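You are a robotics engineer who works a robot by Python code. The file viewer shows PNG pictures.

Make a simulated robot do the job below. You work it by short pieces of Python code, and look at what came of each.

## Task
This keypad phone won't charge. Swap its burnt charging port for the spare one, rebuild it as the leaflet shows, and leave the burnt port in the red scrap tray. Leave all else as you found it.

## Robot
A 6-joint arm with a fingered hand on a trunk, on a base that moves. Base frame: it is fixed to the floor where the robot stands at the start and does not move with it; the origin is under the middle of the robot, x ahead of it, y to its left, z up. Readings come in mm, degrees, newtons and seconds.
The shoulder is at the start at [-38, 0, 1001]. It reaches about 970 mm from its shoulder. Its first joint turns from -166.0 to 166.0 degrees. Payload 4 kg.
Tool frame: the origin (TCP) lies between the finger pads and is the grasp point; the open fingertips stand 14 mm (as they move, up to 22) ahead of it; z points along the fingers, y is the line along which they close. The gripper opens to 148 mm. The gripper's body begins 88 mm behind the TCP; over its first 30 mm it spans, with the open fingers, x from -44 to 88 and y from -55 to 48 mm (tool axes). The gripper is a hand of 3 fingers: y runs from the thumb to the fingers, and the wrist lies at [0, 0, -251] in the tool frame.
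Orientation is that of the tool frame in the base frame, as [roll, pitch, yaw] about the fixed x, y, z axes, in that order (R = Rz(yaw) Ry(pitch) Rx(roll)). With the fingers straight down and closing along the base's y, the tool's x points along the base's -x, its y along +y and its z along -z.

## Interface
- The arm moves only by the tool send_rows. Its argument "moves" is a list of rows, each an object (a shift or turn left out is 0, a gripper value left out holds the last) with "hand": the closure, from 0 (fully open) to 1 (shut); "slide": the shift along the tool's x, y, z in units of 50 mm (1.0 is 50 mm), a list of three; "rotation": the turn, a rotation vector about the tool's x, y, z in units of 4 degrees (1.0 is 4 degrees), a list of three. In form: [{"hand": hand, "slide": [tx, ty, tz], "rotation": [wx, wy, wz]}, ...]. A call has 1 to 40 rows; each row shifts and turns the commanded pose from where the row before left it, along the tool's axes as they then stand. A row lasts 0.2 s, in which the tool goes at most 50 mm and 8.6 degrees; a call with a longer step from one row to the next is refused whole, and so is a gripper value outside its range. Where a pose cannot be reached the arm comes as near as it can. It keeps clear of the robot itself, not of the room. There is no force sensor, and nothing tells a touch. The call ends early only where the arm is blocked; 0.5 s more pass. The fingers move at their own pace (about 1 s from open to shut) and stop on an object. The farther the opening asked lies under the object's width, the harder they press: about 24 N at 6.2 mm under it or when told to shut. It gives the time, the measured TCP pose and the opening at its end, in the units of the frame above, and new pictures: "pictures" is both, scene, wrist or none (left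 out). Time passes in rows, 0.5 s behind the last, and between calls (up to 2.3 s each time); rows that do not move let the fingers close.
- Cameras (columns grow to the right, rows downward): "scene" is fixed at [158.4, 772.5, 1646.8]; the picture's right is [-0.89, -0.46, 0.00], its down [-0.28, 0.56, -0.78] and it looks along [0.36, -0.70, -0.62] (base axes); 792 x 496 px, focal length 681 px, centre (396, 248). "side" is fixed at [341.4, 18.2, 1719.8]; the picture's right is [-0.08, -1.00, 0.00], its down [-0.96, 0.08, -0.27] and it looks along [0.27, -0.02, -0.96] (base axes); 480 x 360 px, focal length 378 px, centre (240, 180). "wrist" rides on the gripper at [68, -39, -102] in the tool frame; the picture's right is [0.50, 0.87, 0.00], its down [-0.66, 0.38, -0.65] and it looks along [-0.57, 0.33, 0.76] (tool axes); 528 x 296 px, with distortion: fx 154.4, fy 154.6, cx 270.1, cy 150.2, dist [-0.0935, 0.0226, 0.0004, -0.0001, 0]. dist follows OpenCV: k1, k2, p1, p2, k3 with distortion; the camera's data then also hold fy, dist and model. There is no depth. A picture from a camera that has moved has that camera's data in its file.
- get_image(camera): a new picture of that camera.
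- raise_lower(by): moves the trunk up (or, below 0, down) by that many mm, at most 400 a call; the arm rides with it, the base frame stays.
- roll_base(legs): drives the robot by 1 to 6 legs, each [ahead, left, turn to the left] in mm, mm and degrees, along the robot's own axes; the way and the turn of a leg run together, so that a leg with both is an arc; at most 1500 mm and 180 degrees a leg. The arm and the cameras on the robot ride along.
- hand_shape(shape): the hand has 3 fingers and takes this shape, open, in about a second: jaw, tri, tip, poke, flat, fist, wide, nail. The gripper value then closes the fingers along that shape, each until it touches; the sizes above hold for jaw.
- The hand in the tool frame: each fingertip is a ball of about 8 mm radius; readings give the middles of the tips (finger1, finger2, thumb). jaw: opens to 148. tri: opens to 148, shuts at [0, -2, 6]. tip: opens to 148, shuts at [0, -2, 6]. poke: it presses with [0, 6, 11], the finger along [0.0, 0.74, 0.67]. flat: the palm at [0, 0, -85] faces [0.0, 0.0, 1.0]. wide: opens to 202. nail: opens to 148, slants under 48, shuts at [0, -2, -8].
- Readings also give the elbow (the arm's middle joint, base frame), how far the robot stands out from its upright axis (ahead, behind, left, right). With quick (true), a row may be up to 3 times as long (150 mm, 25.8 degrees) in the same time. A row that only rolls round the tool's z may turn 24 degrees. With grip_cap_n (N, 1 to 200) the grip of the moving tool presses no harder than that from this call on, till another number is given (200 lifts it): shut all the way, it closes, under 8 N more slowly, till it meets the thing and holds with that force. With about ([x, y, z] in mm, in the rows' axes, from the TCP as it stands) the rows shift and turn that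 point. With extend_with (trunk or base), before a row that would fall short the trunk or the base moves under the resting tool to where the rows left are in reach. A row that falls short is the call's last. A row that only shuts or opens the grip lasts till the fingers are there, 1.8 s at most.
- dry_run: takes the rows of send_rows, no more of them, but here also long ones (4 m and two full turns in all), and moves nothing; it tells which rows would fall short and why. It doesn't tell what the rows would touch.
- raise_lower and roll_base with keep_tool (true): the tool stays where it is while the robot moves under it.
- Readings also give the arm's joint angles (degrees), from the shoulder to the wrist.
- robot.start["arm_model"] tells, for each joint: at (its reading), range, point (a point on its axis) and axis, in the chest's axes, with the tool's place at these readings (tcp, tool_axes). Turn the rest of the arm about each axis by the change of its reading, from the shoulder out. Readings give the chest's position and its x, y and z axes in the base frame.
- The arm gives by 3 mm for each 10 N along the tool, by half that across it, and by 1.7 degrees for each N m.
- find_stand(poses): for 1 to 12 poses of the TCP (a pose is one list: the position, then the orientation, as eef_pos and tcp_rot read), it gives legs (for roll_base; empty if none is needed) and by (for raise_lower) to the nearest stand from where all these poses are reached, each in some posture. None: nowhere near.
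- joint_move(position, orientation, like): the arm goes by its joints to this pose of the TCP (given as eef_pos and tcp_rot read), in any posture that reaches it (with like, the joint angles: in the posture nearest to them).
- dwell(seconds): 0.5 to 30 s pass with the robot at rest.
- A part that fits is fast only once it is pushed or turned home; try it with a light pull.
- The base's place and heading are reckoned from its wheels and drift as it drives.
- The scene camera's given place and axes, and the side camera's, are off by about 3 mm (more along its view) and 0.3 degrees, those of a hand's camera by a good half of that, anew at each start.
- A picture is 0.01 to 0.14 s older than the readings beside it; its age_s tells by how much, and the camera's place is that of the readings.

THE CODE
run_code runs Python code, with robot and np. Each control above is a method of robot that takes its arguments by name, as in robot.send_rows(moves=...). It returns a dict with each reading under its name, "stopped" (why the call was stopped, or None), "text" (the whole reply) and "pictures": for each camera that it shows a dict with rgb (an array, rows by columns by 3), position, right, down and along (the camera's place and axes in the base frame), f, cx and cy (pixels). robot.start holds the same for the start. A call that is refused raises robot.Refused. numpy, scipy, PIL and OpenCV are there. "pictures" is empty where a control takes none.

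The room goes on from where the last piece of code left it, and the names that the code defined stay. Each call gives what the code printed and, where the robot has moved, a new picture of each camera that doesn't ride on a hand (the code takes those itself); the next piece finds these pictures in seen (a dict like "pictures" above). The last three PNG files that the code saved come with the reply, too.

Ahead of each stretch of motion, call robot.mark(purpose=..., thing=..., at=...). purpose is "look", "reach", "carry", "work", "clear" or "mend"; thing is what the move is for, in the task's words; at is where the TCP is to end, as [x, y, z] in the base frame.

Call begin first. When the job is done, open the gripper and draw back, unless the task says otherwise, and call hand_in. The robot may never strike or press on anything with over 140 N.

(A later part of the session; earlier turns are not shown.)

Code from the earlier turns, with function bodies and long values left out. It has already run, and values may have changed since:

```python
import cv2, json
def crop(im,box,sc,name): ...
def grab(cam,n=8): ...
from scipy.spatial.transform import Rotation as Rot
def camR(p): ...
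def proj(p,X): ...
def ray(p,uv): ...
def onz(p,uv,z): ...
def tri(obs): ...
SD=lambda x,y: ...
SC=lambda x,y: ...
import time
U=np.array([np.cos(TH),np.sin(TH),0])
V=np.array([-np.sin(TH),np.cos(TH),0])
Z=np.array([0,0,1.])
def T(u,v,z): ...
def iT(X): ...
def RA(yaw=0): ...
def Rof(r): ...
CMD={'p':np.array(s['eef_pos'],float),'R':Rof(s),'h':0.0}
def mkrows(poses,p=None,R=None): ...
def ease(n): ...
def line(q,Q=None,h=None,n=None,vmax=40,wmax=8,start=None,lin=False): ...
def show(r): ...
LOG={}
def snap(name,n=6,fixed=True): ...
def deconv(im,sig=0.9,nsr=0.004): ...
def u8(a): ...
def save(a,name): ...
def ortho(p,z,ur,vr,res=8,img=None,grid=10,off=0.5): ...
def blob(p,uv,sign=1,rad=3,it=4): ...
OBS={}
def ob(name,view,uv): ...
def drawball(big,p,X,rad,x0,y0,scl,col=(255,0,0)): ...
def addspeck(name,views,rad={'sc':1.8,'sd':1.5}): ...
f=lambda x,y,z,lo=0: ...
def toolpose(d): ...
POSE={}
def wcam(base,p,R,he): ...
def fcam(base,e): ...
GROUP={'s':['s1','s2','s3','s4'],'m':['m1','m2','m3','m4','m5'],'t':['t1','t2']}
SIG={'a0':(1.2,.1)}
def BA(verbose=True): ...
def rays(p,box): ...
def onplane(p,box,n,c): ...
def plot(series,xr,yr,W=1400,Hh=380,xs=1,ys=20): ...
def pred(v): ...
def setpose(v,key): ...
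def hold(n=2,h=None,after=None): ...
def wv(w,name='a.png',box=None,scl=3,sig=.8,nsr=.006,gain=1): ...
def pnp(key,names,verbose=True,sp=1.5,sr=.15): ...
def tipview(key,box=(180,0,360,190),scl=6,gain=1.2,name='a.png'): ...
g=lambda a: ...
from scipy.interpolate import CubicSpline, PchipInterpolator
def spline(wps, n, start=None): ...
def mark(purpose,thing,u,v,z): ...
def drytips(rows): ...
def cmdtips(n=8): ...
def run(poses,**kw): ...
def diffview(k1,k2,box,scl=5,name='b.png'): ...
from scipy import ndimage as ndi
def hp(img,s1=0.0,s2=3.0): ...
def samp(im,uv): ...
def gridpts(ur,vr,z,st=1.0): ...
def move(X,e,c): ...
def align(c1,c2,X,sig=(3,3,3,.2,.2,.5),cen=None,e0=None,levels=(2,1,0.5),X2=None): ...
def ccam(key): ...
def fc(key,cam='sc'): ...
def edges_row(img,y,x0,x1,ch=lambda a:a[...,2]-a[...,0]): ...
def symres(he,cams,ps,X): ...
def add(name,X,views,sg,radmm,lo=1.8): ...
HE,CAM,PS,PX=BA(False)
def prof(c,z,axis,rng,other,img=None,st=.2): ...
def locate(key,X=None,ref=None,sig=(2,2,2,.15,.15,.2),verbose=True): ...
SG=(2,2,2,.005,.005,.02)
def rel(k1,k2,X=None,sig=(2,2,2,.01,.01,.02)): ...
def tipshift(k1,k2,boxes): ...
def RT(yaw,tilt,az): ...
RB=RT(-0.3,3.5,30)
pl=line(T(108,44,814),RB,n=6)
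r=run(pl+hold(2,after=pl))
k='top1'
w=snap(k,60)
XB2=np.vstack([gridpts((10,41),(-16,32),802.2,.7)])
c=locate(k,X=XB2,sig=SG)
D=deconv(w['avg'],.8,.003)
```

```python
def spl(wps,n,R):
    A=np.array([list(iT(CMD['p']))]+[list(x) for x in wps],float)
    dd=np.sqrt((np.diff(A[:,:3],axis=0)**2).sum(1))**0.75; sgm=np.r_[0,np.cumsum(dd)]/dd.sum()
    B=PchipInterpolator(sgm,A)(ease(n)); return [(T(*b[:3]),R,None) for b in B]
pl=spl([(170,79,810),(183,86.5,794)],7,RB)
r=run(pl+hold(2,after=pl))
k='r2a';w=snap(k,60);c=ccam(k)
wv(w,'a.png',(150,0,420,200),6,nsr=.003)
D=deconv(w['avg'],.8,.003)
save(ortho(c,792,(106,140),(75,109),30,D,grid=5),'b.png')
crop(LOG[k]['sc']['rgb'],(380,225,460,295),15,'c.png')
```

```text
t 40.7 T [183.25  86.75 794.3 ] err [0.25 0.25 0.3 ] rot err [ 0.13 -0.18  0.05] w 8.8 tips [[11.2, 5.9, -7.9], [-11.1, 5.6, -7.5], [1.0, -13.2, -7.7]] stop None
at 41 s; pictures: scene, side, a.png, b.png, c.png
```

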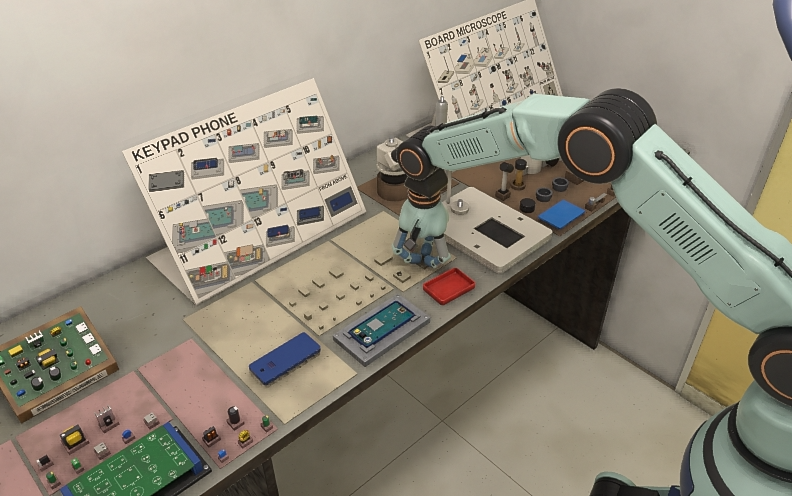

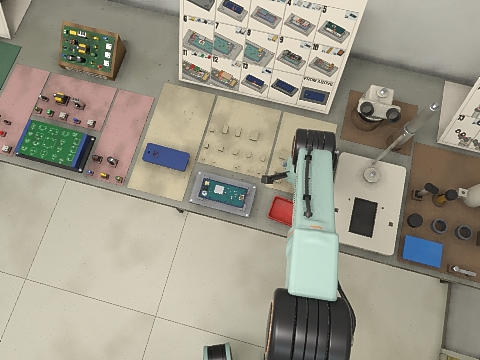

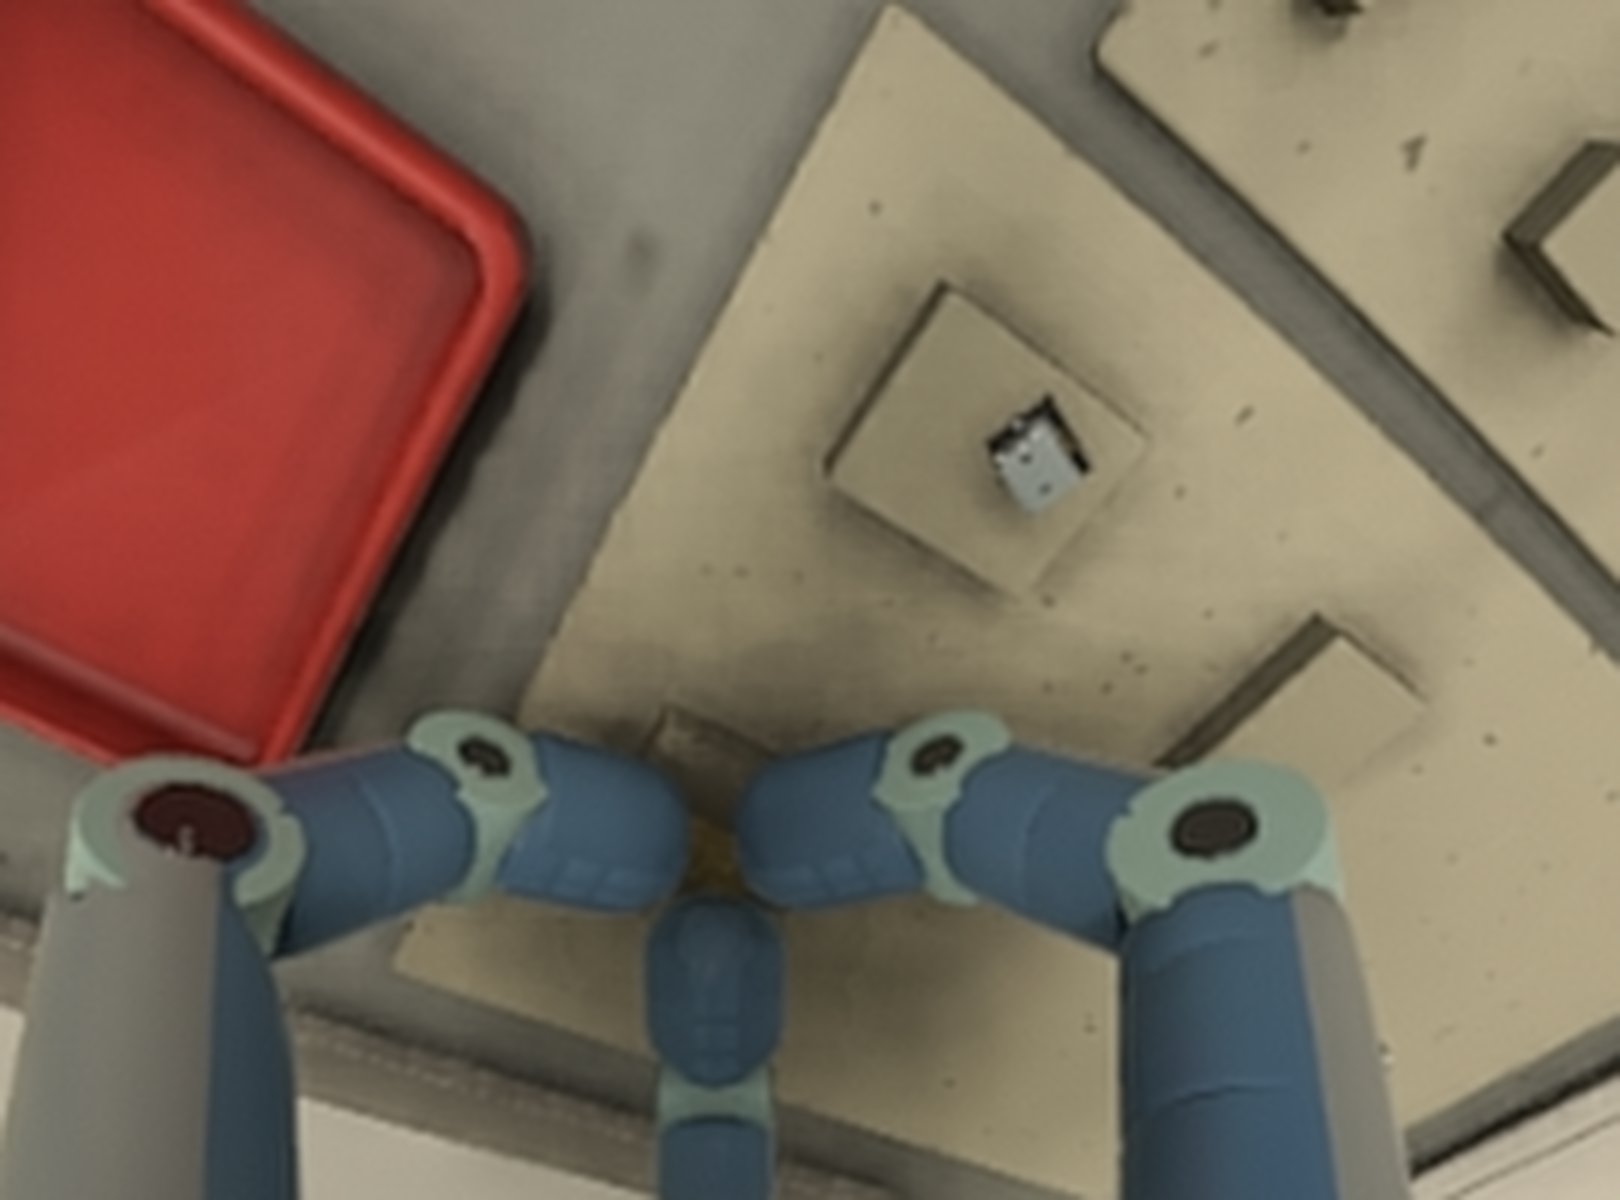

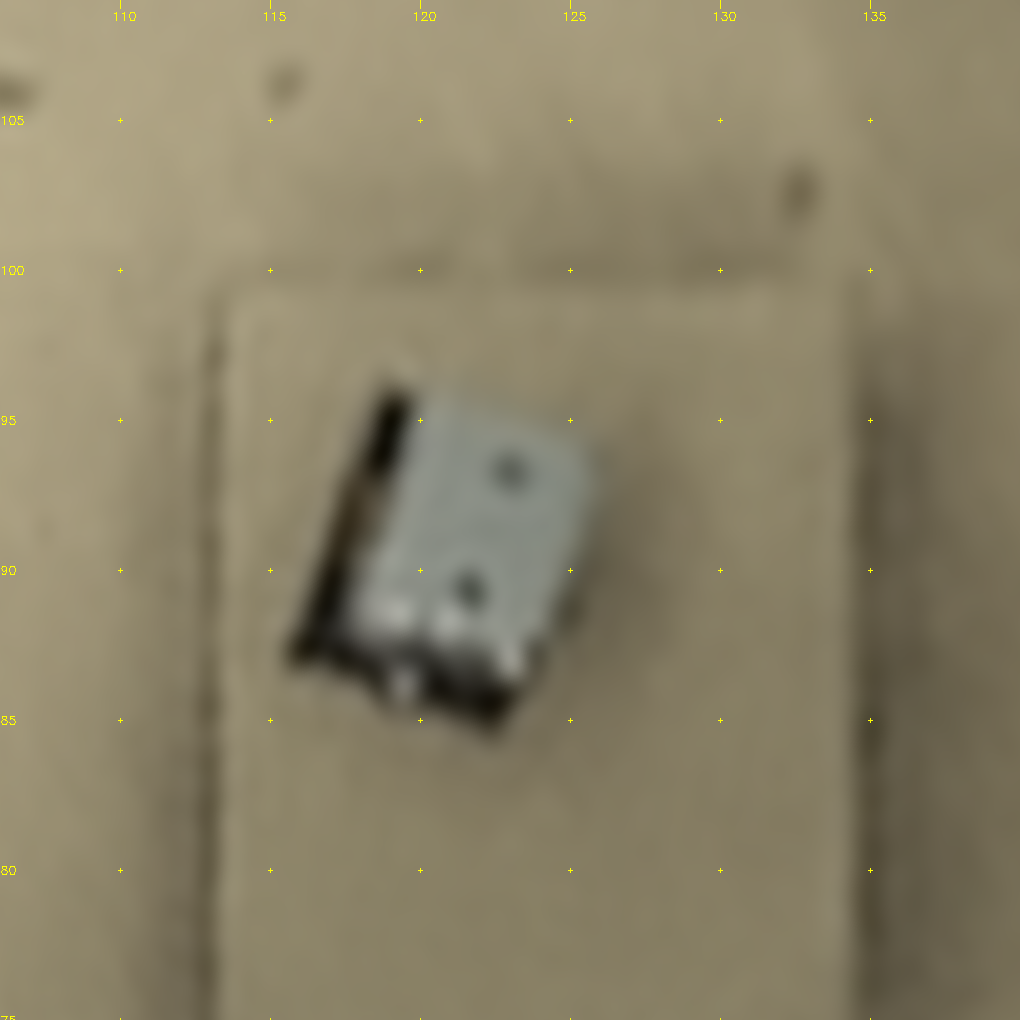

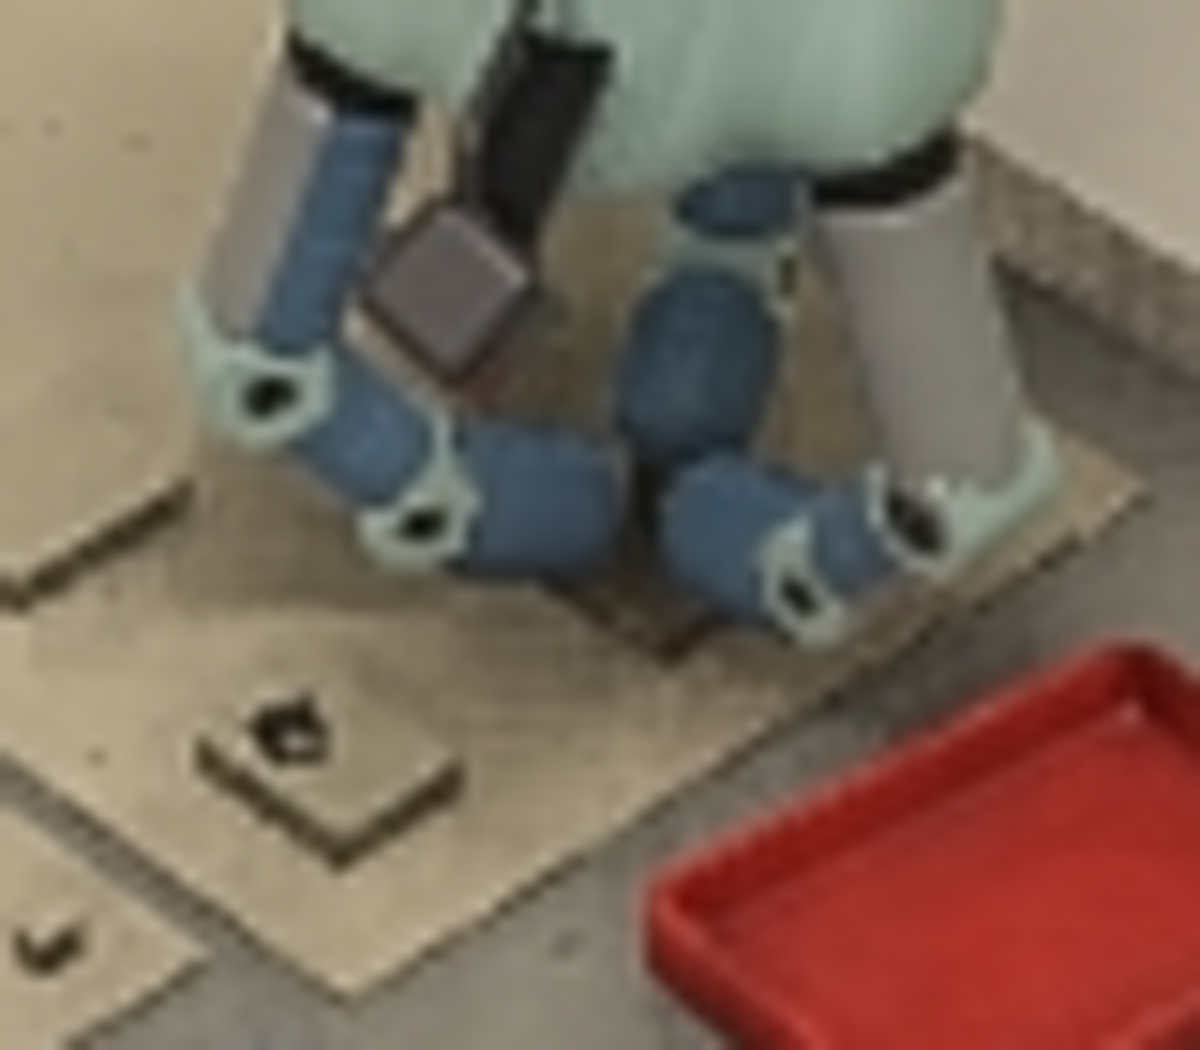

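```python
XR=np.vstack([gridpts((97,111),(56,125),784.1,.8),gridpts((113,136),(71,101),789.3,.7),gridpts((111,140),(103,150),784.1,.8),gridpts((138,152),(54,100),784.1,.8)])
pl=line(T(183,86.5,789),n=3); r=run(pl+hold(1,after=pl))
k='r2b';w=snap(k,16,False);e=rel('r2a',k,XR);print(tipshift('r2a',k,[(222,118,238,134),(298,118,314,134),(260,168,279,186)]))
```

```text
t 41.6 T [183.74  85.97 791.8 ] err [ 0.74 -0.53  2.8 ] rot err [ 0.23 -0.08  0.06] w 9.5 tips [[11.2, 5.9, -7.9], [-11.1, 5.6, -7.5], [-0.1, -13.3, -9.1]] stop None
r2b vs r2a hand minus cmd [-0.09 -0.19  2.42  0.   -0.   -0.04] 0.981
[array([0.09, 0.2 ]), array([0.17, 0.26]), array([0.21, 0.15])]
at 42 s; pictures: scene, side
```

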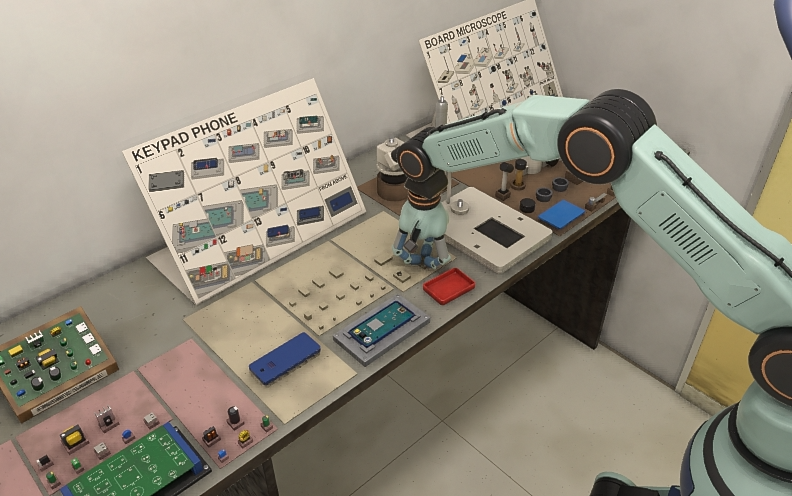

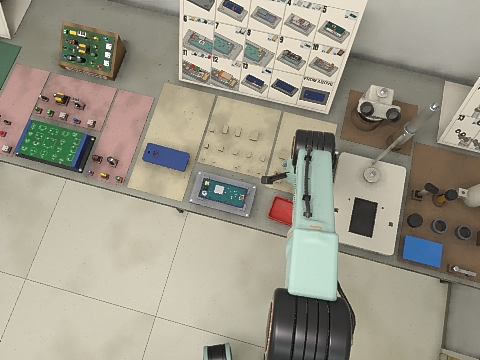

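```python
mark('clear','brass bracket',183,86.5,803)
pl=[(T(183,86.5,791.6),RB,None)]*2+[(T(183,86.5,791.6),RB,0.85)]
pl+=line(T(183,86.5,803),start=pl[-1],n=3)
r=run(pl+hold(1,after=pl))
k='r2c';w=snap(k,40);c=ccam(k);e=rel('r2a',k,XR)
tipview(k,(225,85,315,165),14,gain=1.4);crop(LOG[k]['sc']['rgb'],(380,225,460,295),15,'c.png')
```

```text
t 43.7 T [182.55  87.24 803.1 ] err [-0.45  0.74  0.1 ] rot err [ 0.03 -0.18  0.05] w 22.3 tips [[16.9, 10.0, -7.9], [-16.6, 9.2, -8.4], [0.4, -18.7, -8.0]] stop None
r2c vs r2a hand minus cmd [-0.17 -0.25  0.03  0.01 -0.   -0.01] 0.972
at 44 s; pictures: scene, side, a.png, c.png
```

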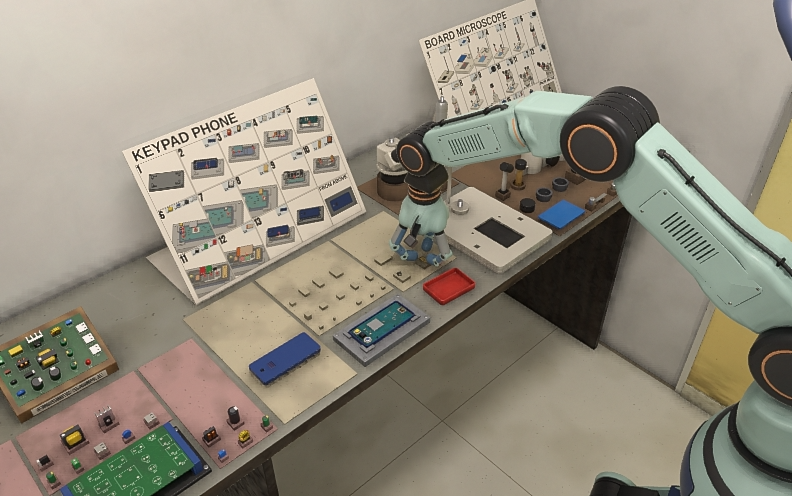

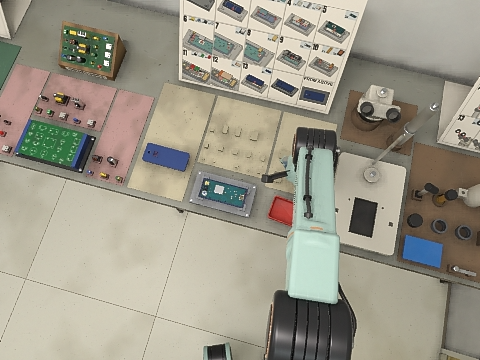

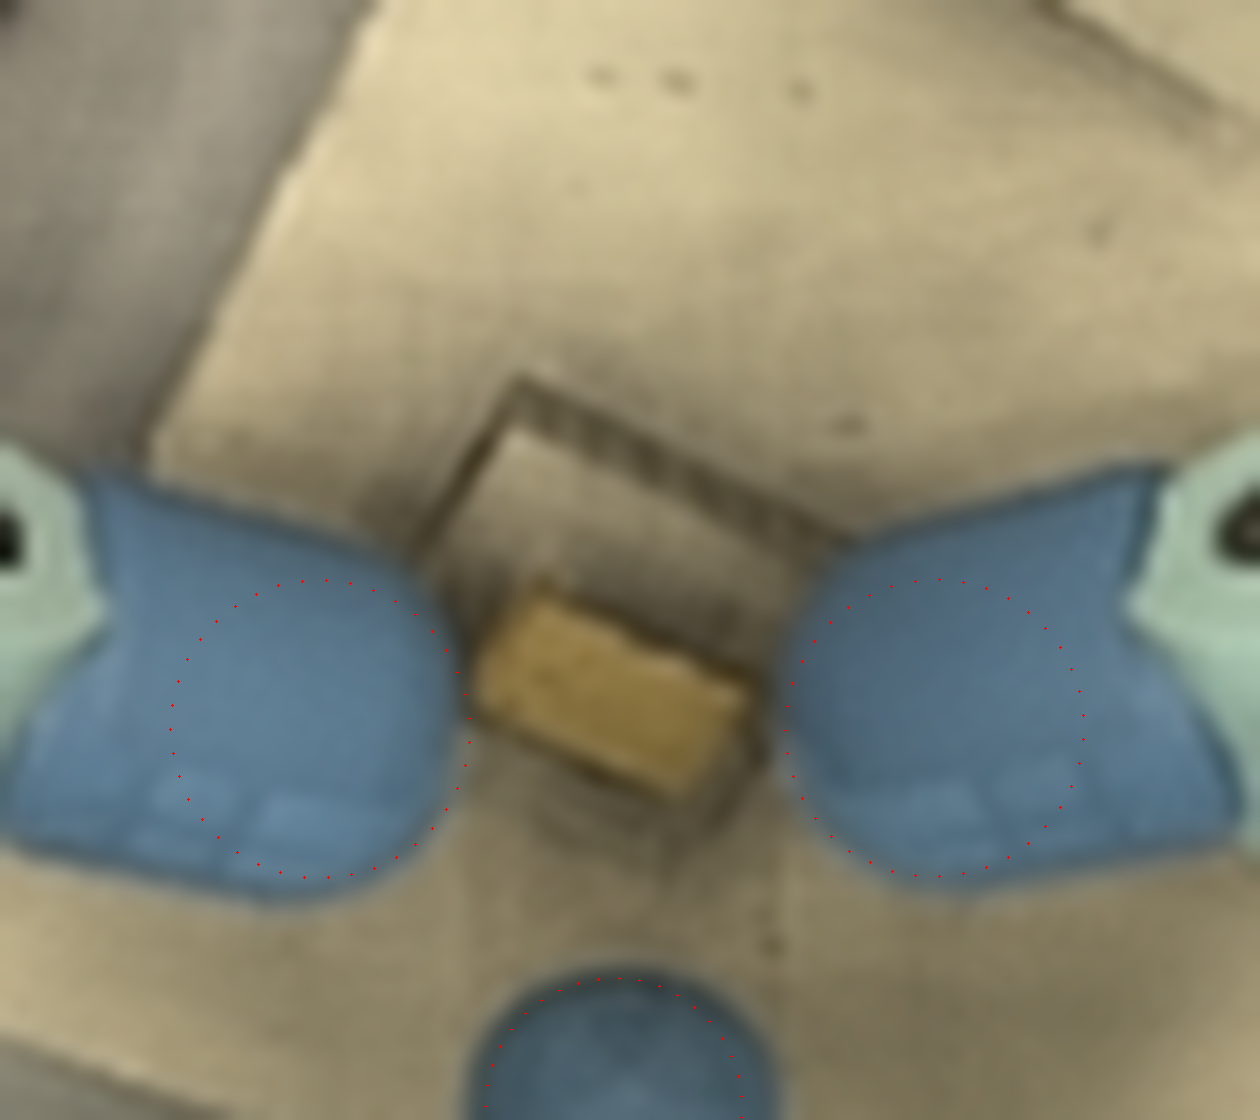

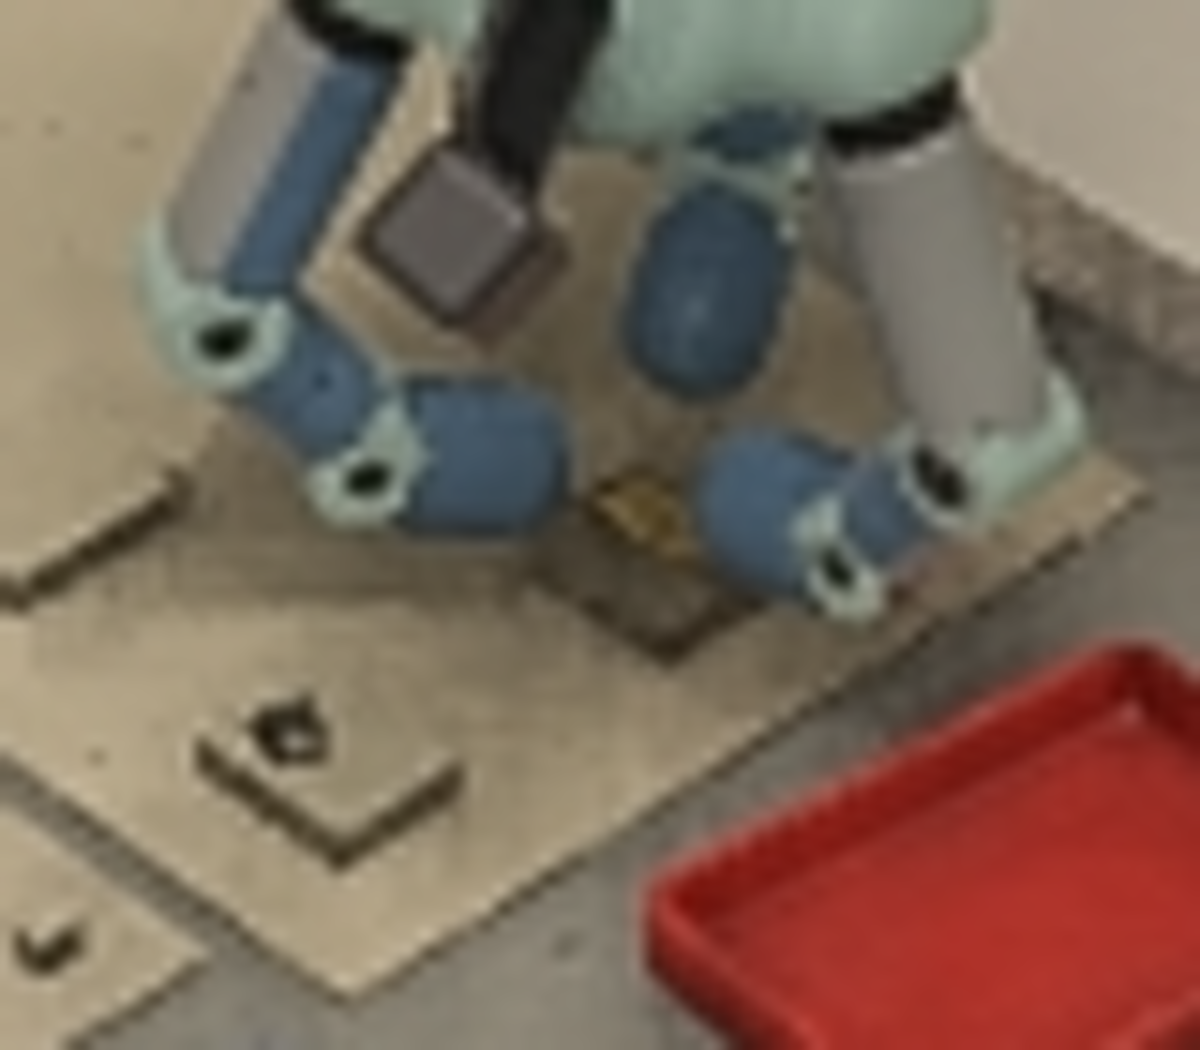

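```python
KEY={'a0':'start','a1':'a1','a2':'a2','a4':'a4','c2':'c2','cl':'cov_left','n1':'n1','cp':'cov_pre','s0':'cov_set1'}
for v in ('top1','r2a','r2c','n2','n4','br_up'): KEY[v]=v;setpose(v,v);SIG[v]=(.5,.08)
VC={v:(CAM[v] if v in CAM else pred(v)) for v in POSE}
def specks(c,z,regs,thr=0.035):
    g=np.log(c['avg'].mean(2)+10);L=cv2.GaussianBlur(g,(0,0),.8)-cv2.GaussianBlur(g,(0,0),2.2)
    mn=ndi.minimum_filter(L,7);ys,xs=np.nonzero((L==mn)&(L<-thr*.35));out=[]
    for x,y in zip(xs,ys):
        if not(6<x<521 and 6<y<289): continue
        ring=c['avg'][y-5:y+6,x-5:x+6];rg=np.r_[ring[0],ring[-1],ring[:,0],ring[:,-1]];lg=np.log(rg.mean(1)+10)
        if lg.std()>.05 or (rg[:,0]-rg[:,2]).min()<18: continue
        P_=L[y-1:y+2,x-1:x+2];gx=(P_[1,2]-P_[1,0])/2;gy=(P_[2,1]-P_[0,1])/2
        Hs=np.array([[P_[1,2]-2*P_[1,1]+P_[1,0],(P_[2,2]-P_[2,0]-P_[0,2]+P_[0,0])/4],[0,P_[2,1]-2*P_[1,1]+P_[0,1]]]);Hs[1,0]=Hs[0,1]
        ev=np.linalg.eigvalsh(Hs)
        if ev[0]<=0 or ev[1]/ev[0]>3.5: continue
        uv=np.array([x+.5,y+.5])-np.linalg.solve(Hs,[gx,gy])
        if ray(c,uv)[2]>-.3: continue
        q=iT(onz(c,uv,z))
        if any(a<q[0]<b and e<q[1]<f for a,b,e,f in regs): out.append((uv,q,-L[y,x]))
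    return out
regs=[(-235,-98,-35,258),(-83,88,76,258),(100,240,58,258)]
SP={v:specks(VC[v],784.1,regs) for v in VC if v not in('a0',)}
print({v:len(x) for v,x in SP.items()})
items=[(v,uv,q,a) for v in SP for uv,q,a in SP[v]];used=set();groups=[]
for i in np.argsort([-x[3] for x in items]):
    if i in used: continue
    g={};
    for j,(v,uv,q,a) in enumerate(items):
        dd=np.linalg.norm(q-items[i][2])
        if j not in used and dd<2.0 and (v not in g or dd<g[v][0]): g[v]=(dd,j)
    used|={j for _,j in g.values()}
    cs=np.array([VC[v]['position'] for v in g])
    if len(g)>=2 and np.ptp(cs,axis=0).max()>35: groups.append({v:items[j] for v,(_,j) in g.items()})
print(len(groups))
for g in groups: print(np.mean([x[2] for x in g.values()],0)[:2],{v:np.round(x[2][:2]-np.mean([y[2] for y in g.values()],0)[:2],1).tolist() for v,x in g.items()})
```

```text
{'a1': 27, 'a2': 28, 'a4': 24, 'c2': 17, 'cl': 37, 'n1': 17, 'cp': 23, 's0': 42, 'top1': 30, 'r2a': 36, 'r2c': 37, 'n2': 15, 'n4': 15, 'br_up': 14}
69
[16.83 87.76] {'cl': [-0.6, -0.2], 's0': [0.6, 0.2]}
[-106.64   25.99] {'a1': [0.1, 0.2], 'a2': [-0.0, -0.1], 'a4': [-0.0, -0.1]}
[-213.42  123.16] {'a1': [-0.1, 0.2], 's0': [0.1, -0.2]}
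[-160.19  202.36] {'a1': [0.1, 0.1], 'a2': [0.0, 0.0], 'cl': [-0.0, -0.1], 's0': [-0.0, -0.0]}
[-213.35  144.49] {'a1': [-0.1, 0.3], 's0': [0.1, -0.3]}
[ 62.34 141.73] {'a4': [-0.1, -0.4], 'r2a': [0.2, -0.0], 'r2c': [-0.1, 0.5]}
[-138.34  186.88] {'a1': [-0.4, 0.1], 'a2': [0.2, -0.1], 'a4': [0.2, -0.1], 'cl': [0.0, -0.2], 'cp': [0.0, 0.4], 's0': [-0.0, -0.1]}
[-178.39  120.43] {'a1': [-0.1, 0.1], 'cl': [0.1, -0.1]}
[-188.07  135.76] {'a1': [-0.2, 0.2], 'cl': [0.1, -0.1], 's0': [0.0, -0.1]}
[-138.59  205.05] {'a1': [-0.1, -0.1], 'a2': [0.2, -0.1], 'a4': [0.5, -0.3], 'cl': [-0.3, 0.3], 's0': [-0.3, 0.2]}
[-126.1   159.59] {'a1': [0.2, -0.1], 'a2': [0.0, -0.1], 'a4': [0.0, -0.0], 'cp': [-0.3, 0.2]}
[-131.76  224.74] {'a2': [0.1, -0.2], 'a4': [-0.2, -0.0], 'cl': [0.0, 0.1], 's0': [0.1, 0.2]}
[-204.79  111.06] {'a1': [-0.3, 0.1], 'cl': [0.2, -0.1], 's0': [0.1, 0.0]}
[-53.22 128.15] {'c2': [-0.1, -0.8], 'n2': [0.3, 0.5], 'n4': [-0.2, 0.3]}
[-222.52  152.34] {'a1': [-0.1, 0.1], 's0': [0.1, -0.1]}
[-202.39  151.32] {'cl': [-0.0, -0.1], 's0': [0.0, 0.1]}
[ 47.22 152.58] {'top1': [0.2, 0.3], 'r2c': [-0.2, -0.3]}
[-150.31  180.06] {'a1': [0.3, -0.4], 'a2': [-0.1, -0.0], 'a4': [-0.1, 0.2], 'cl': [-0.1, 0.1], 's0': [-0.0, 0.2]}
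[-137.61  115.67] {'a2': [0.1, 0.1], 'a4': [0.1, -0.1], 'cp': [-0.2, 0.1]}
[ 31.53 247.28] {'c2': [-0.3, -1.5], 'n1': [-0.8, -0.2], 'top1': [-0.4, 0.8], 'n2': [0.9, -0.1], 'n4': [0.3, -0.2], 'br_up': [0.3, 1.4]}
[-17.87 162.55] {'c2': [0.1, -1.0], 'n1': [-0.1, -0.2], 'top1': [-0.2, 0.5], 'n2': [0.4, 0.0], 'n4': [-0.2, -0.2], 'br_up': [0.0, 0.8]}
[-190.81    6.67] {'cl': [-0.0, -0.2], 's0': [0.0, 0.2]}
[-202.54    0.39] {'cl': [0.0, -0.2], 's0': [-0.0, 0.2]}
[ 74.04 185.6 ] {'n1': [0.3, 0.1], 'top1': [-0.0, 0.4], 'r2a': [0.0, -0.6], 'r2c': [-0.3, 0.1]}
[-174.23  240.34] {'a1': [0.2, -0.5], 'a2': [-0.0, -0.1], 'cl': [-0.1, 0.2], 's0': [-0.0, 0.3]}
[-134.39  125.36] {'a1': [0.0, -0.5], 'a2': [0.1, 0.1], 'a4': [0.0, 0.2], 'cp': [-0.1, 0.3]}
[-190.79  203.57] {'a2': [-0.0, -0.3], 'cl': [-0.0, 0.1], 's0': [0.0, 0.3]}
[-191.    241.92] {'a2': [0.3, -0.1], 'cl': [-0.2, 0.0], 's0': [-0.1, 0.1]}
[-156.64  195.83] {'a2': [0.1, -0.1], 'a4': [-0.1, -0.0], 'cl': [-0.0, 0.0], 's0': [-0.0, 0.1]}
[-52.39 154.81] {'c2': [-0.1, -0.7], 'n2': [0.3, 0.5], 'n4': [-0.2, 0.3]}
[-160.99  111.43] {'a1': [-0.0, -0.0], 'a2': [0.0, 0.0]}
[-113.04   25.42] {'a1': [0.1, 0.0], 'a2': [-0.1, -0.0]}
[-192.13   22.68] {'cl': [0.1, -0.2], 's0': [-0.1, 0.2]}
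[-191.56  119.3 ] {'cl': [0.0, -0.1], 's0': [-0.0, 0.1]}
[ 2.12 89.66] {'c2': [-0.1, -0.4], 'n1': [-0.1, -0.2], 'top1': [0.2, 0.7]}
[-202.38  -20.81] {'cl': [0.0, -0.3], 's0': [-0.0, 0.3]}
[-148.68  130.24] {'a2': [0.1, -0.1], 'a4': [0.1, -0.1], 'cp': [-0.2, 0.2]}
[-126.93  144.3 ] {'a2': [0.0, -0.0], 'a4': [0.1, -0.1], 'cp': [-0.1, 0.2]}
[-146.29  173.52] {'a2': [0.0, 0.1], 'a4': [0.1, -0.1], 'cl': [0.1, -0.2], 'cp': [-0.2, 0.2]}
[-162.54   -1.42] {'cl': [0.1, -0.2], 's0': [-0.1, 0.2]}
[-19.14 172.37] {'c2': [-0.2, -1.1], 'n1': [-0.3, -0.0], 'top1': [-0.2, 0.7], 'n2': [0.5, 0.1], 'n4': [0.2, 0.3]}
[-171.82  160.22] {'a2': [0.1, 0.1], 'cl': [-0.1, -0.2], 's0': [-0.0, 0.1]}
[-184.1     9.71] {'cl': [0.1, -0.2], 's0': [-0.1, 0.2]}
[-165.78  170.22] {'a2': [-0.1, 0.1], 'a4': [-0.1, -0.1], 'cl': [0.1, -0.0], 's0': [0.1, 0.0]}
[-12.09  85.92] {'c2': [-0.1, -0.9], 'n1': [-0.1, -0.4], 'top1': [-0.1, 0.4], 'n2': [0.3, 0.2], 'n4': [-0.1, 0.0], 'br_up': [0.2, 0.7]}
[-53.6  111.36] {'c2': [-0.0, -1.1], 'n2': [0.3, 0.2], 'n4': [-0.2, 0.1], 'br_up': [0.0, 0.8]}
[-145.44  119.69] {'a2': [0.1, -0.0], 'a4': [0.1, -0.0], 'cp': [-0.1, 0.1]}
[-61.01 109.47] {'c2': [0.0, -1.0], 'n2': [0.2, 0.3], 'n4': [-0.2, -0.0], 'br_up': [-0.0, 0.8]}
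[-134.24  140.72] {'a2': [0.0, -0.0], 'a4': [0.1, -0.2], 'cp': [-0.1, 0.2]}
[ 50.12 110.9 ] {'top1': [-0.3, 0.3], 'n2': [0.3, -0.3]}
[-134.25  148.42] {'a2': [0.2, -0.0], 'a4': [-0.0, -0.1], 'cp': [-0.2, 0.1]}
[-32.51  90.14] {'c2': [-0.1, -0.7], 'n1': [-0.2, -0.4], 'n2': [0.5, 0.3], 'n4': [-0.3, 0.1], 'br_up': [0.1, 0.7]}
[-67.34 220.17] {'a4': [0.2, -1.0], 'cp': [-0.1, -0.8], 'n2': [0.4, 0.3], 'n4': [-0.2, 0.1], 'br_up': [-0.3, 1.4]}
[-191.61  181.04] {'a2': [-0.0, 0.0], 'cl': [0.0, -0.0], 's0': [-0.0, -0.0]}
[-123.18   38.03] {'a1': [0.1, -0.0], 'a2': [-0.1, 0.0]}
[-133.58  247.34] {'a4': [0.0, -0.4], 'cl': [0.1, 0.0], 'cp': [-0.3, 0.1], 's0': [0.1, 0.3]}
[181.66 120.59] {'n1': [-0.1, 0.0], 'top1': [0.8, 0.4], 'n4': [-0.6, -0.9], 'br_up': [-0.1, 0.5]}
[-195.22  112.95] {'cl': [0.0, -0.0], 's0': [-0.0, 0.0]}
[-44.9  248.87] {'cp': [-0.1, -0.5], 's0': [0.5, -0.7], 'n2': [0.3, 0.1], 'n4': [-0.3, -0.3], 'br_up': [-0.3, 1.4]}
[ 59.82 234.78] {'a1': [0.6, 0.1], 'a2': [-0.6, -0.1]}
[-202.76  137.62] {'cl': [-0.0, -0.1], 's0': [0.0, 0.1]}
[-23.21 116.19] {'c2': [-0.1, -0.9], 'top1': [0.1, 0.9]}
[-119.22  203.04] {'a4': [0.2, 0.0], 'cp': [-0.1, 0.1], 's0': [-0.2, -0.1]}
[ 17.77 164.85] {'c2': [-0.2, -1.0], 'top1': [0.2, 1.0]}
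[-196.44  218.41] {'cl': [-0.0, -0.1], 's0': [0.0, 0.1]}
[-32.74 151.68] {'n1': [-0.1, -0.4], 'top1': [0.1, 0.4]}
[-186.35   16.48] {'cl': [-0.0, -0.0], 's0': [0.0, 0.0]}
[-178.18  158.62] {'a2': [0.0, 0.0], 'cl': [-0.0, -0.0]}
[ 12.91 211.61] {'n1': [-0.1, -0.5], 'top1': [0.1, 0.5]}
at 44 s; pictures: none, as the robot has not moved
```

```python
for i,g in enumerate(groups):
    q=np.mean([x[2] for x in g.values()],0)
    if i==0 or any(np.linalg.norm(q[:2]-iT(PX[k])[:2])<1.5 for k in('m1','m2','m3','m4')): continue
    for v,x in g.items(): ob('k%d'%i,v,x[1])
    GROUP['m'].append('k%d'%i)
add('s2',PX['s2'],['top1','n2','n4','br_up'],1,3.4);add('s3',PX['s3'],['top1'],1,3.6)
add('b2',PX['b2'],['n2','n4','br_up'],-1,2.4);add('b1',PX['b1'],['n2','n4','br_up'],-1,2.4)
def smd(name,u,v,views,z=802.3):
    for vw in views:
        c=VC[vw];X=gridpts((u-4.2,u+4.21),(v-2.2,v+2.21),z,.2);I=samp(c['avg'],proj(c,X))[:,0]  # red channel: parts on green
        for it in range(3):
            X=gridpts((u-4.2,u+4.21),(v-2.2,v+2.21),z,.2) if it==0 else gridpts((cu-4.2,cu+4.21),(cv-2.2,cv+2.21),z,.2)
            I=samp(c['avg'],proj(c,X))[:,0];wt=np.clip(I-np.percentile(I,25),0,None);wt=np.minimum(wt,np.percentile(wt,70));cu,cv,_=iT((X*wt[:,None]).sum(0)/wt.sum())
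        ob(name,vw,proj(c,T(cu,cv,z)));print(name,vw,round(cu,2),round(cv,2),end='; ')
    print()
smd('d1',32,6.7,['n1','top1','n2','br_up']);smd('d2',32,11.6,['n1','top1','n2','br_up']);smd('d3',29.6,18.6,['n1','top1']);smd('d4',24,-.5,['n1','n2','n4','br_up']);smd('d5',10.3,21,['n1','n2','n4','br_up'])
GROUP['d']=['d1','d2','d3','d4','d5']
t0=time.time();HE,CAM,PS,PX=BA(False);print(time.time()-t0)
for k in ('s1','s2','s3','s4','hole','b1','b2','mot','m4','d1','d2','d3','d4','d5'): print(k,iT(PX[k]),{v:np.round(proj(CAM[v],PX[k])-uv,1).tolist() for v,uv in OBS[k].items()} if k[0] in 'db' else '')
for v in POSE: print(v,iT(PS[v][0])-iT(LOG[KEY[v]]['cmd']['p']),Rot.from_matrix(PS[v][1]@LOG[KEY[v]]['cmd']['R'].T).as_rotvec(degrees=True)@np.array([U,V,Z]).T)
```

```text
s2 top1 [ 0.8 -1. ]; s2 n2 [0.4 0.7]; s2 n4 [0.7 0.3]; s2 br_up [0.6 1. ]; 
s3 top1 [0.7 0.7]; 
b2 n2 [0.5 1.1]; b2 n4 [1.  0.3]; b2 br_up [0.4 1.3]; 
b1 n2 [-1.1  1.3]; b1 n4 [-0.6  0.5]; b1 br_up [-0.3  0.9]; 
d1 n1 32.5 7.27; d1 top1 33.18 7.68; d1 n2 33.31 7.81; d1 br_up 32.54 7.58; 
d2 n1 32.59 11.95; d2 top1 33.19 12.29; d2 n2 33.89 12.05; d2 br_up 33.42 12.65; 
d3 n1 29.87 19.01; d3 top1 30.41 19.55; 
d4 n1 24.33 -0.03; d4 n2 24.4 0.32; d4 n4 24.09 0.26; d4 br_up 24.31 0.31; 
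d5 n1 10.41 21.4; d5 n2 10.93 21.82; d5 n4 10.04 21.69; d5 br_up 9.97 22.73; 
cost 130.7597655132984 he [-0.26 -0.21 -0.05 -0.03 -0.17  0.    0.03] +- [0.52 0.36 1.53 0.09 0.07 0.08 0.16]
sc [-1.77 -0.78 -1.69  0.13  0.26  0.04] sd [ 1.34  0.09  1.57  0.02 -0.28 -0.08]
21.562690019607544
s1 [-69.79  44.69 795.47] 
s2 [ 74.66  45.31 795.64] 
s3 [ 73.58 -29.46 795.52] 
s4 [-69.69 -28.32 795.54] 
hole [-42.45   8.76 812.99] 
b1 [-26.53 -11.85 802.62] {'n1': [-0.7, 0.4], 'cl': [0.6, -0.2], 'sc': [0.2, 0.2], 'n2': [0.2, 0.0], 'n4': [0.1, -0.2], 'br_up': [-0.0, 0.1]}
b2 [ 11.94 -12.56 803.97] {'n1': [0.0, -0.0], 'sc': [-0.1, -0.2], 'n2': [-0.2, 0.1], 'n4': [-0.1, 0.1], 'br_up': [0.4, -0.3]}
mot [-42.4   -4.77 804.61] 
m4 [-106.58   26.07  784.42] 
d1 [ 33.09   7.37 802.19] {'n1': [0.0, 0.1], 'top1': [0.2, -0.1], 'n2': [-0.2, -0.1], 'br_up': [-0.1, 0.6]}
d2 [ 33.28  11.95 802.27] {'n1': [-0.1, 0.2], 'top1': [-0.0, 0.2], 'n2': [0.4, -0.3], 'br_up': [-0.1, -0.2]}
d3 [ 30.41  19.17 802.22] {'n1': [0.0, 0.1], 'top1': [-0.0, -0.0]}
d4 [ 24.43   0.01 802.23] {'n1': [-0.0, -0.4], 'n2': [-0.2, 0.2], 'n4': [-0.0, -0.2], 'br_up': [0.1, 0.2]}
d5 [ 10.49  21.61 802.24] {'n1': [0.1, -0.4], 'n2': [0.2, -0.1], 'n4': [-0.0, 0.1], 'br_up': [-1.0, 0.2]}
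a0 [-0.17  1.04  0.01] [ 0.04 -0.03 -0.03]
a1 [-0.02  0.13  0.4 ] [ 0.07 -0.05 -0.07]
a2 [-0.78  0.35  0.13] [ 0.08  0.16 -0.08]
a4 [-0.39  0.24  0.46] [0.02 0.1  0.06]
c2 [-0.2   0.32  0.35] [0.16 0.07 0.19]
cl [ 0.9  -0.09  0.19] [-0.01  0.07 -0.17]
n1 [ 0.66 -0.34 -0.1 ] [-0.09  0.04 -0.17]
cp [-0.26  0.02  0.03] [0.03 0.09 0.07]
s0 [ 0.8  -0.1   0.51] [-0.1   0.03 -0.19]
top1 [ 0.17 -0.42 -0.15] [-0.18  0.    0.01]
r2a [0.16 0.26 0.16] [ 0.07 -0.11 -0.01]
r2c [ 0.08  0.06 -0.12] [ 0.07 -0.11  0.02]
n2 [-0.18 -0.37 -0.37] [0.03 0.01 0.1 ]
n4 [ 0.28 -0.23 -0.14] [0.01 0.01 0.07]
br_up [ 0.34 -0.57 -0.34] [-0.12  0.02  0.05]
at 44 s; pictures: none, as the robot has not moved
```

```python
for v in POSE: LOG[KEY[v]]['cam']=CAM[v];LOG[KEY[v]]['p'],LOG[KEY[v]]['R']=PS[v]
def DD(key,sig=.8,nsr=.004): return deconv(LOG[key]['w']['avg'],sig,nsr)
def orthos(keys,z,ur,vr,res,grid=5,gains=None):
    return np.hstack([ortho(LOG[k]['cam'],z,ur,vr,res,DD(k)*(1.2 if gains is None else gains[i]),grid=grid) for i,k in enumerate(keys)])
save(np.vstack([orthos(['top1','n1','n4','br_up'],803,(38,62),(-4,20),16,gains=(1,1.5,1.6,2)),orthos(['r2a','top1','n1','br_up'],792.3,(110,134),(78,102),16)]),'a.png')
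save(np.vstack([orthos(['r2a','n1'],789.6,(105,205),(62,110),8,10),orthos(['r2c','c2'],789.6,(105,205),(62,110),8,10)]),'b.png')
```

```text
at 44 s; pictures: a.png, b.png
```

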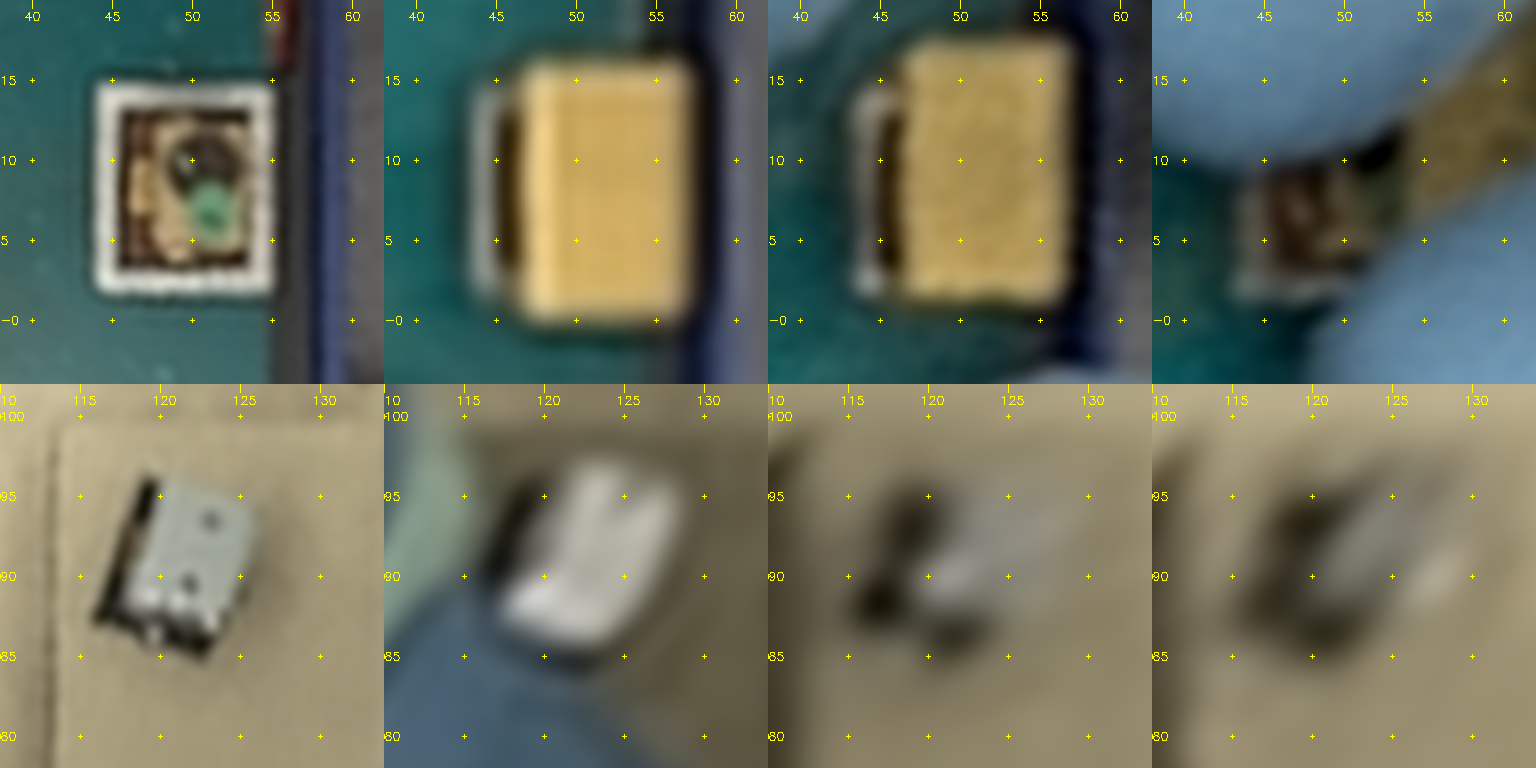

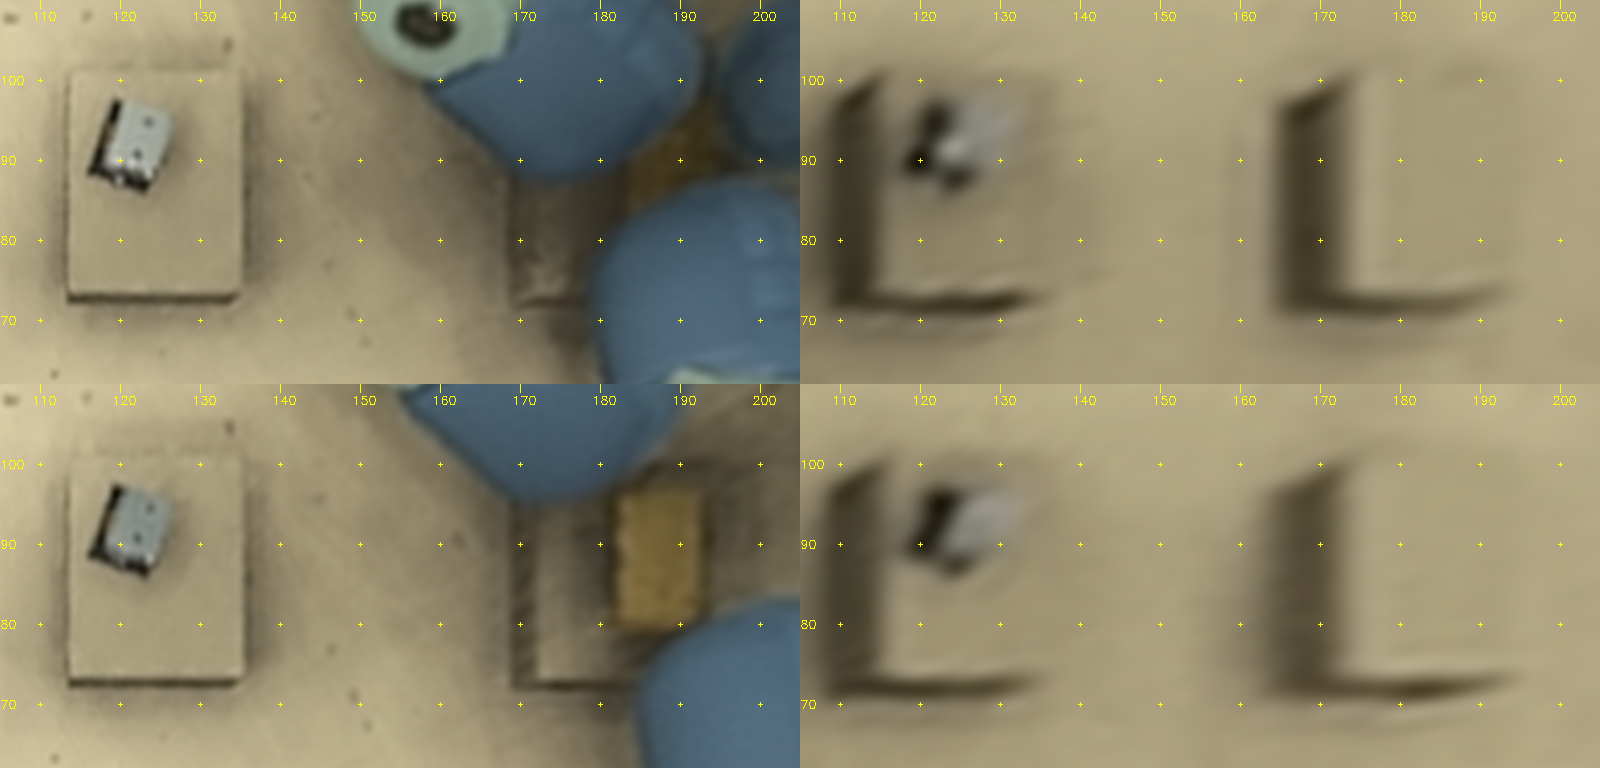

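```python
RP=RT(0,1.5,30)
mark('reach','burnt charging port',49.6,8.6,801)
wp=spl([(165,77,816),(65,17,819),(49.4,8.7,806)],11,RB)
pl=[(q,Rot.from_matrix([RB,RP]).mean([1-t,t]).as_matrix(),0.85) for (q,_,_),t in zip(wp,ease(11))]
r=run(pl+hold(2,after=pl))
k='p1';w=snap(k,60)
XB=np.vstack([gridpts((-48,-23),(-16,32),802.8,.8),gridpts((3,28),(-14,12),802.2,.8),gridpts((-23,3),(0,26),803.6,.8),gridpts((-30,20),(24,34),802.8,.8)])
XM=gridpts((-70,-5),(78,135),784.4,1.)
def loc2(key,ref='n4',X=None):
    return locate(key,X=XB if X is None else X,ref=ref,sig=(2,2,2,.01,.01,.03))
c=loc2(k)
tipview(k,(235,105,305,165),18,gain=1.6)
save(np.vstack([orthos(['top1','p1'],z,(38,62),(-4,20),22,gains=(1,2.2)) for z in (803,805.3)]),'b.png')
```

```text
t 46.4 T [ 48.17   8.36 805.1 ] err [-1.23 -0.34 -0.9 ] rot err [-0.05 -0.3  -0.19] w 22.3 tips [[16.9, 10.0, -7.9], [-16.6, 9.2, -8.4], [0.4, -18.7, -8.0]] stop None
p1 true [ 49.8    8.81 804.43] minus cmd [ 0.4   0.11 -1.57] rot [-0.    0.64  0.12] 0.846 [0.01 0.04 0.08]
at 46 s; pictures: scene, side, a.png, b.png
```

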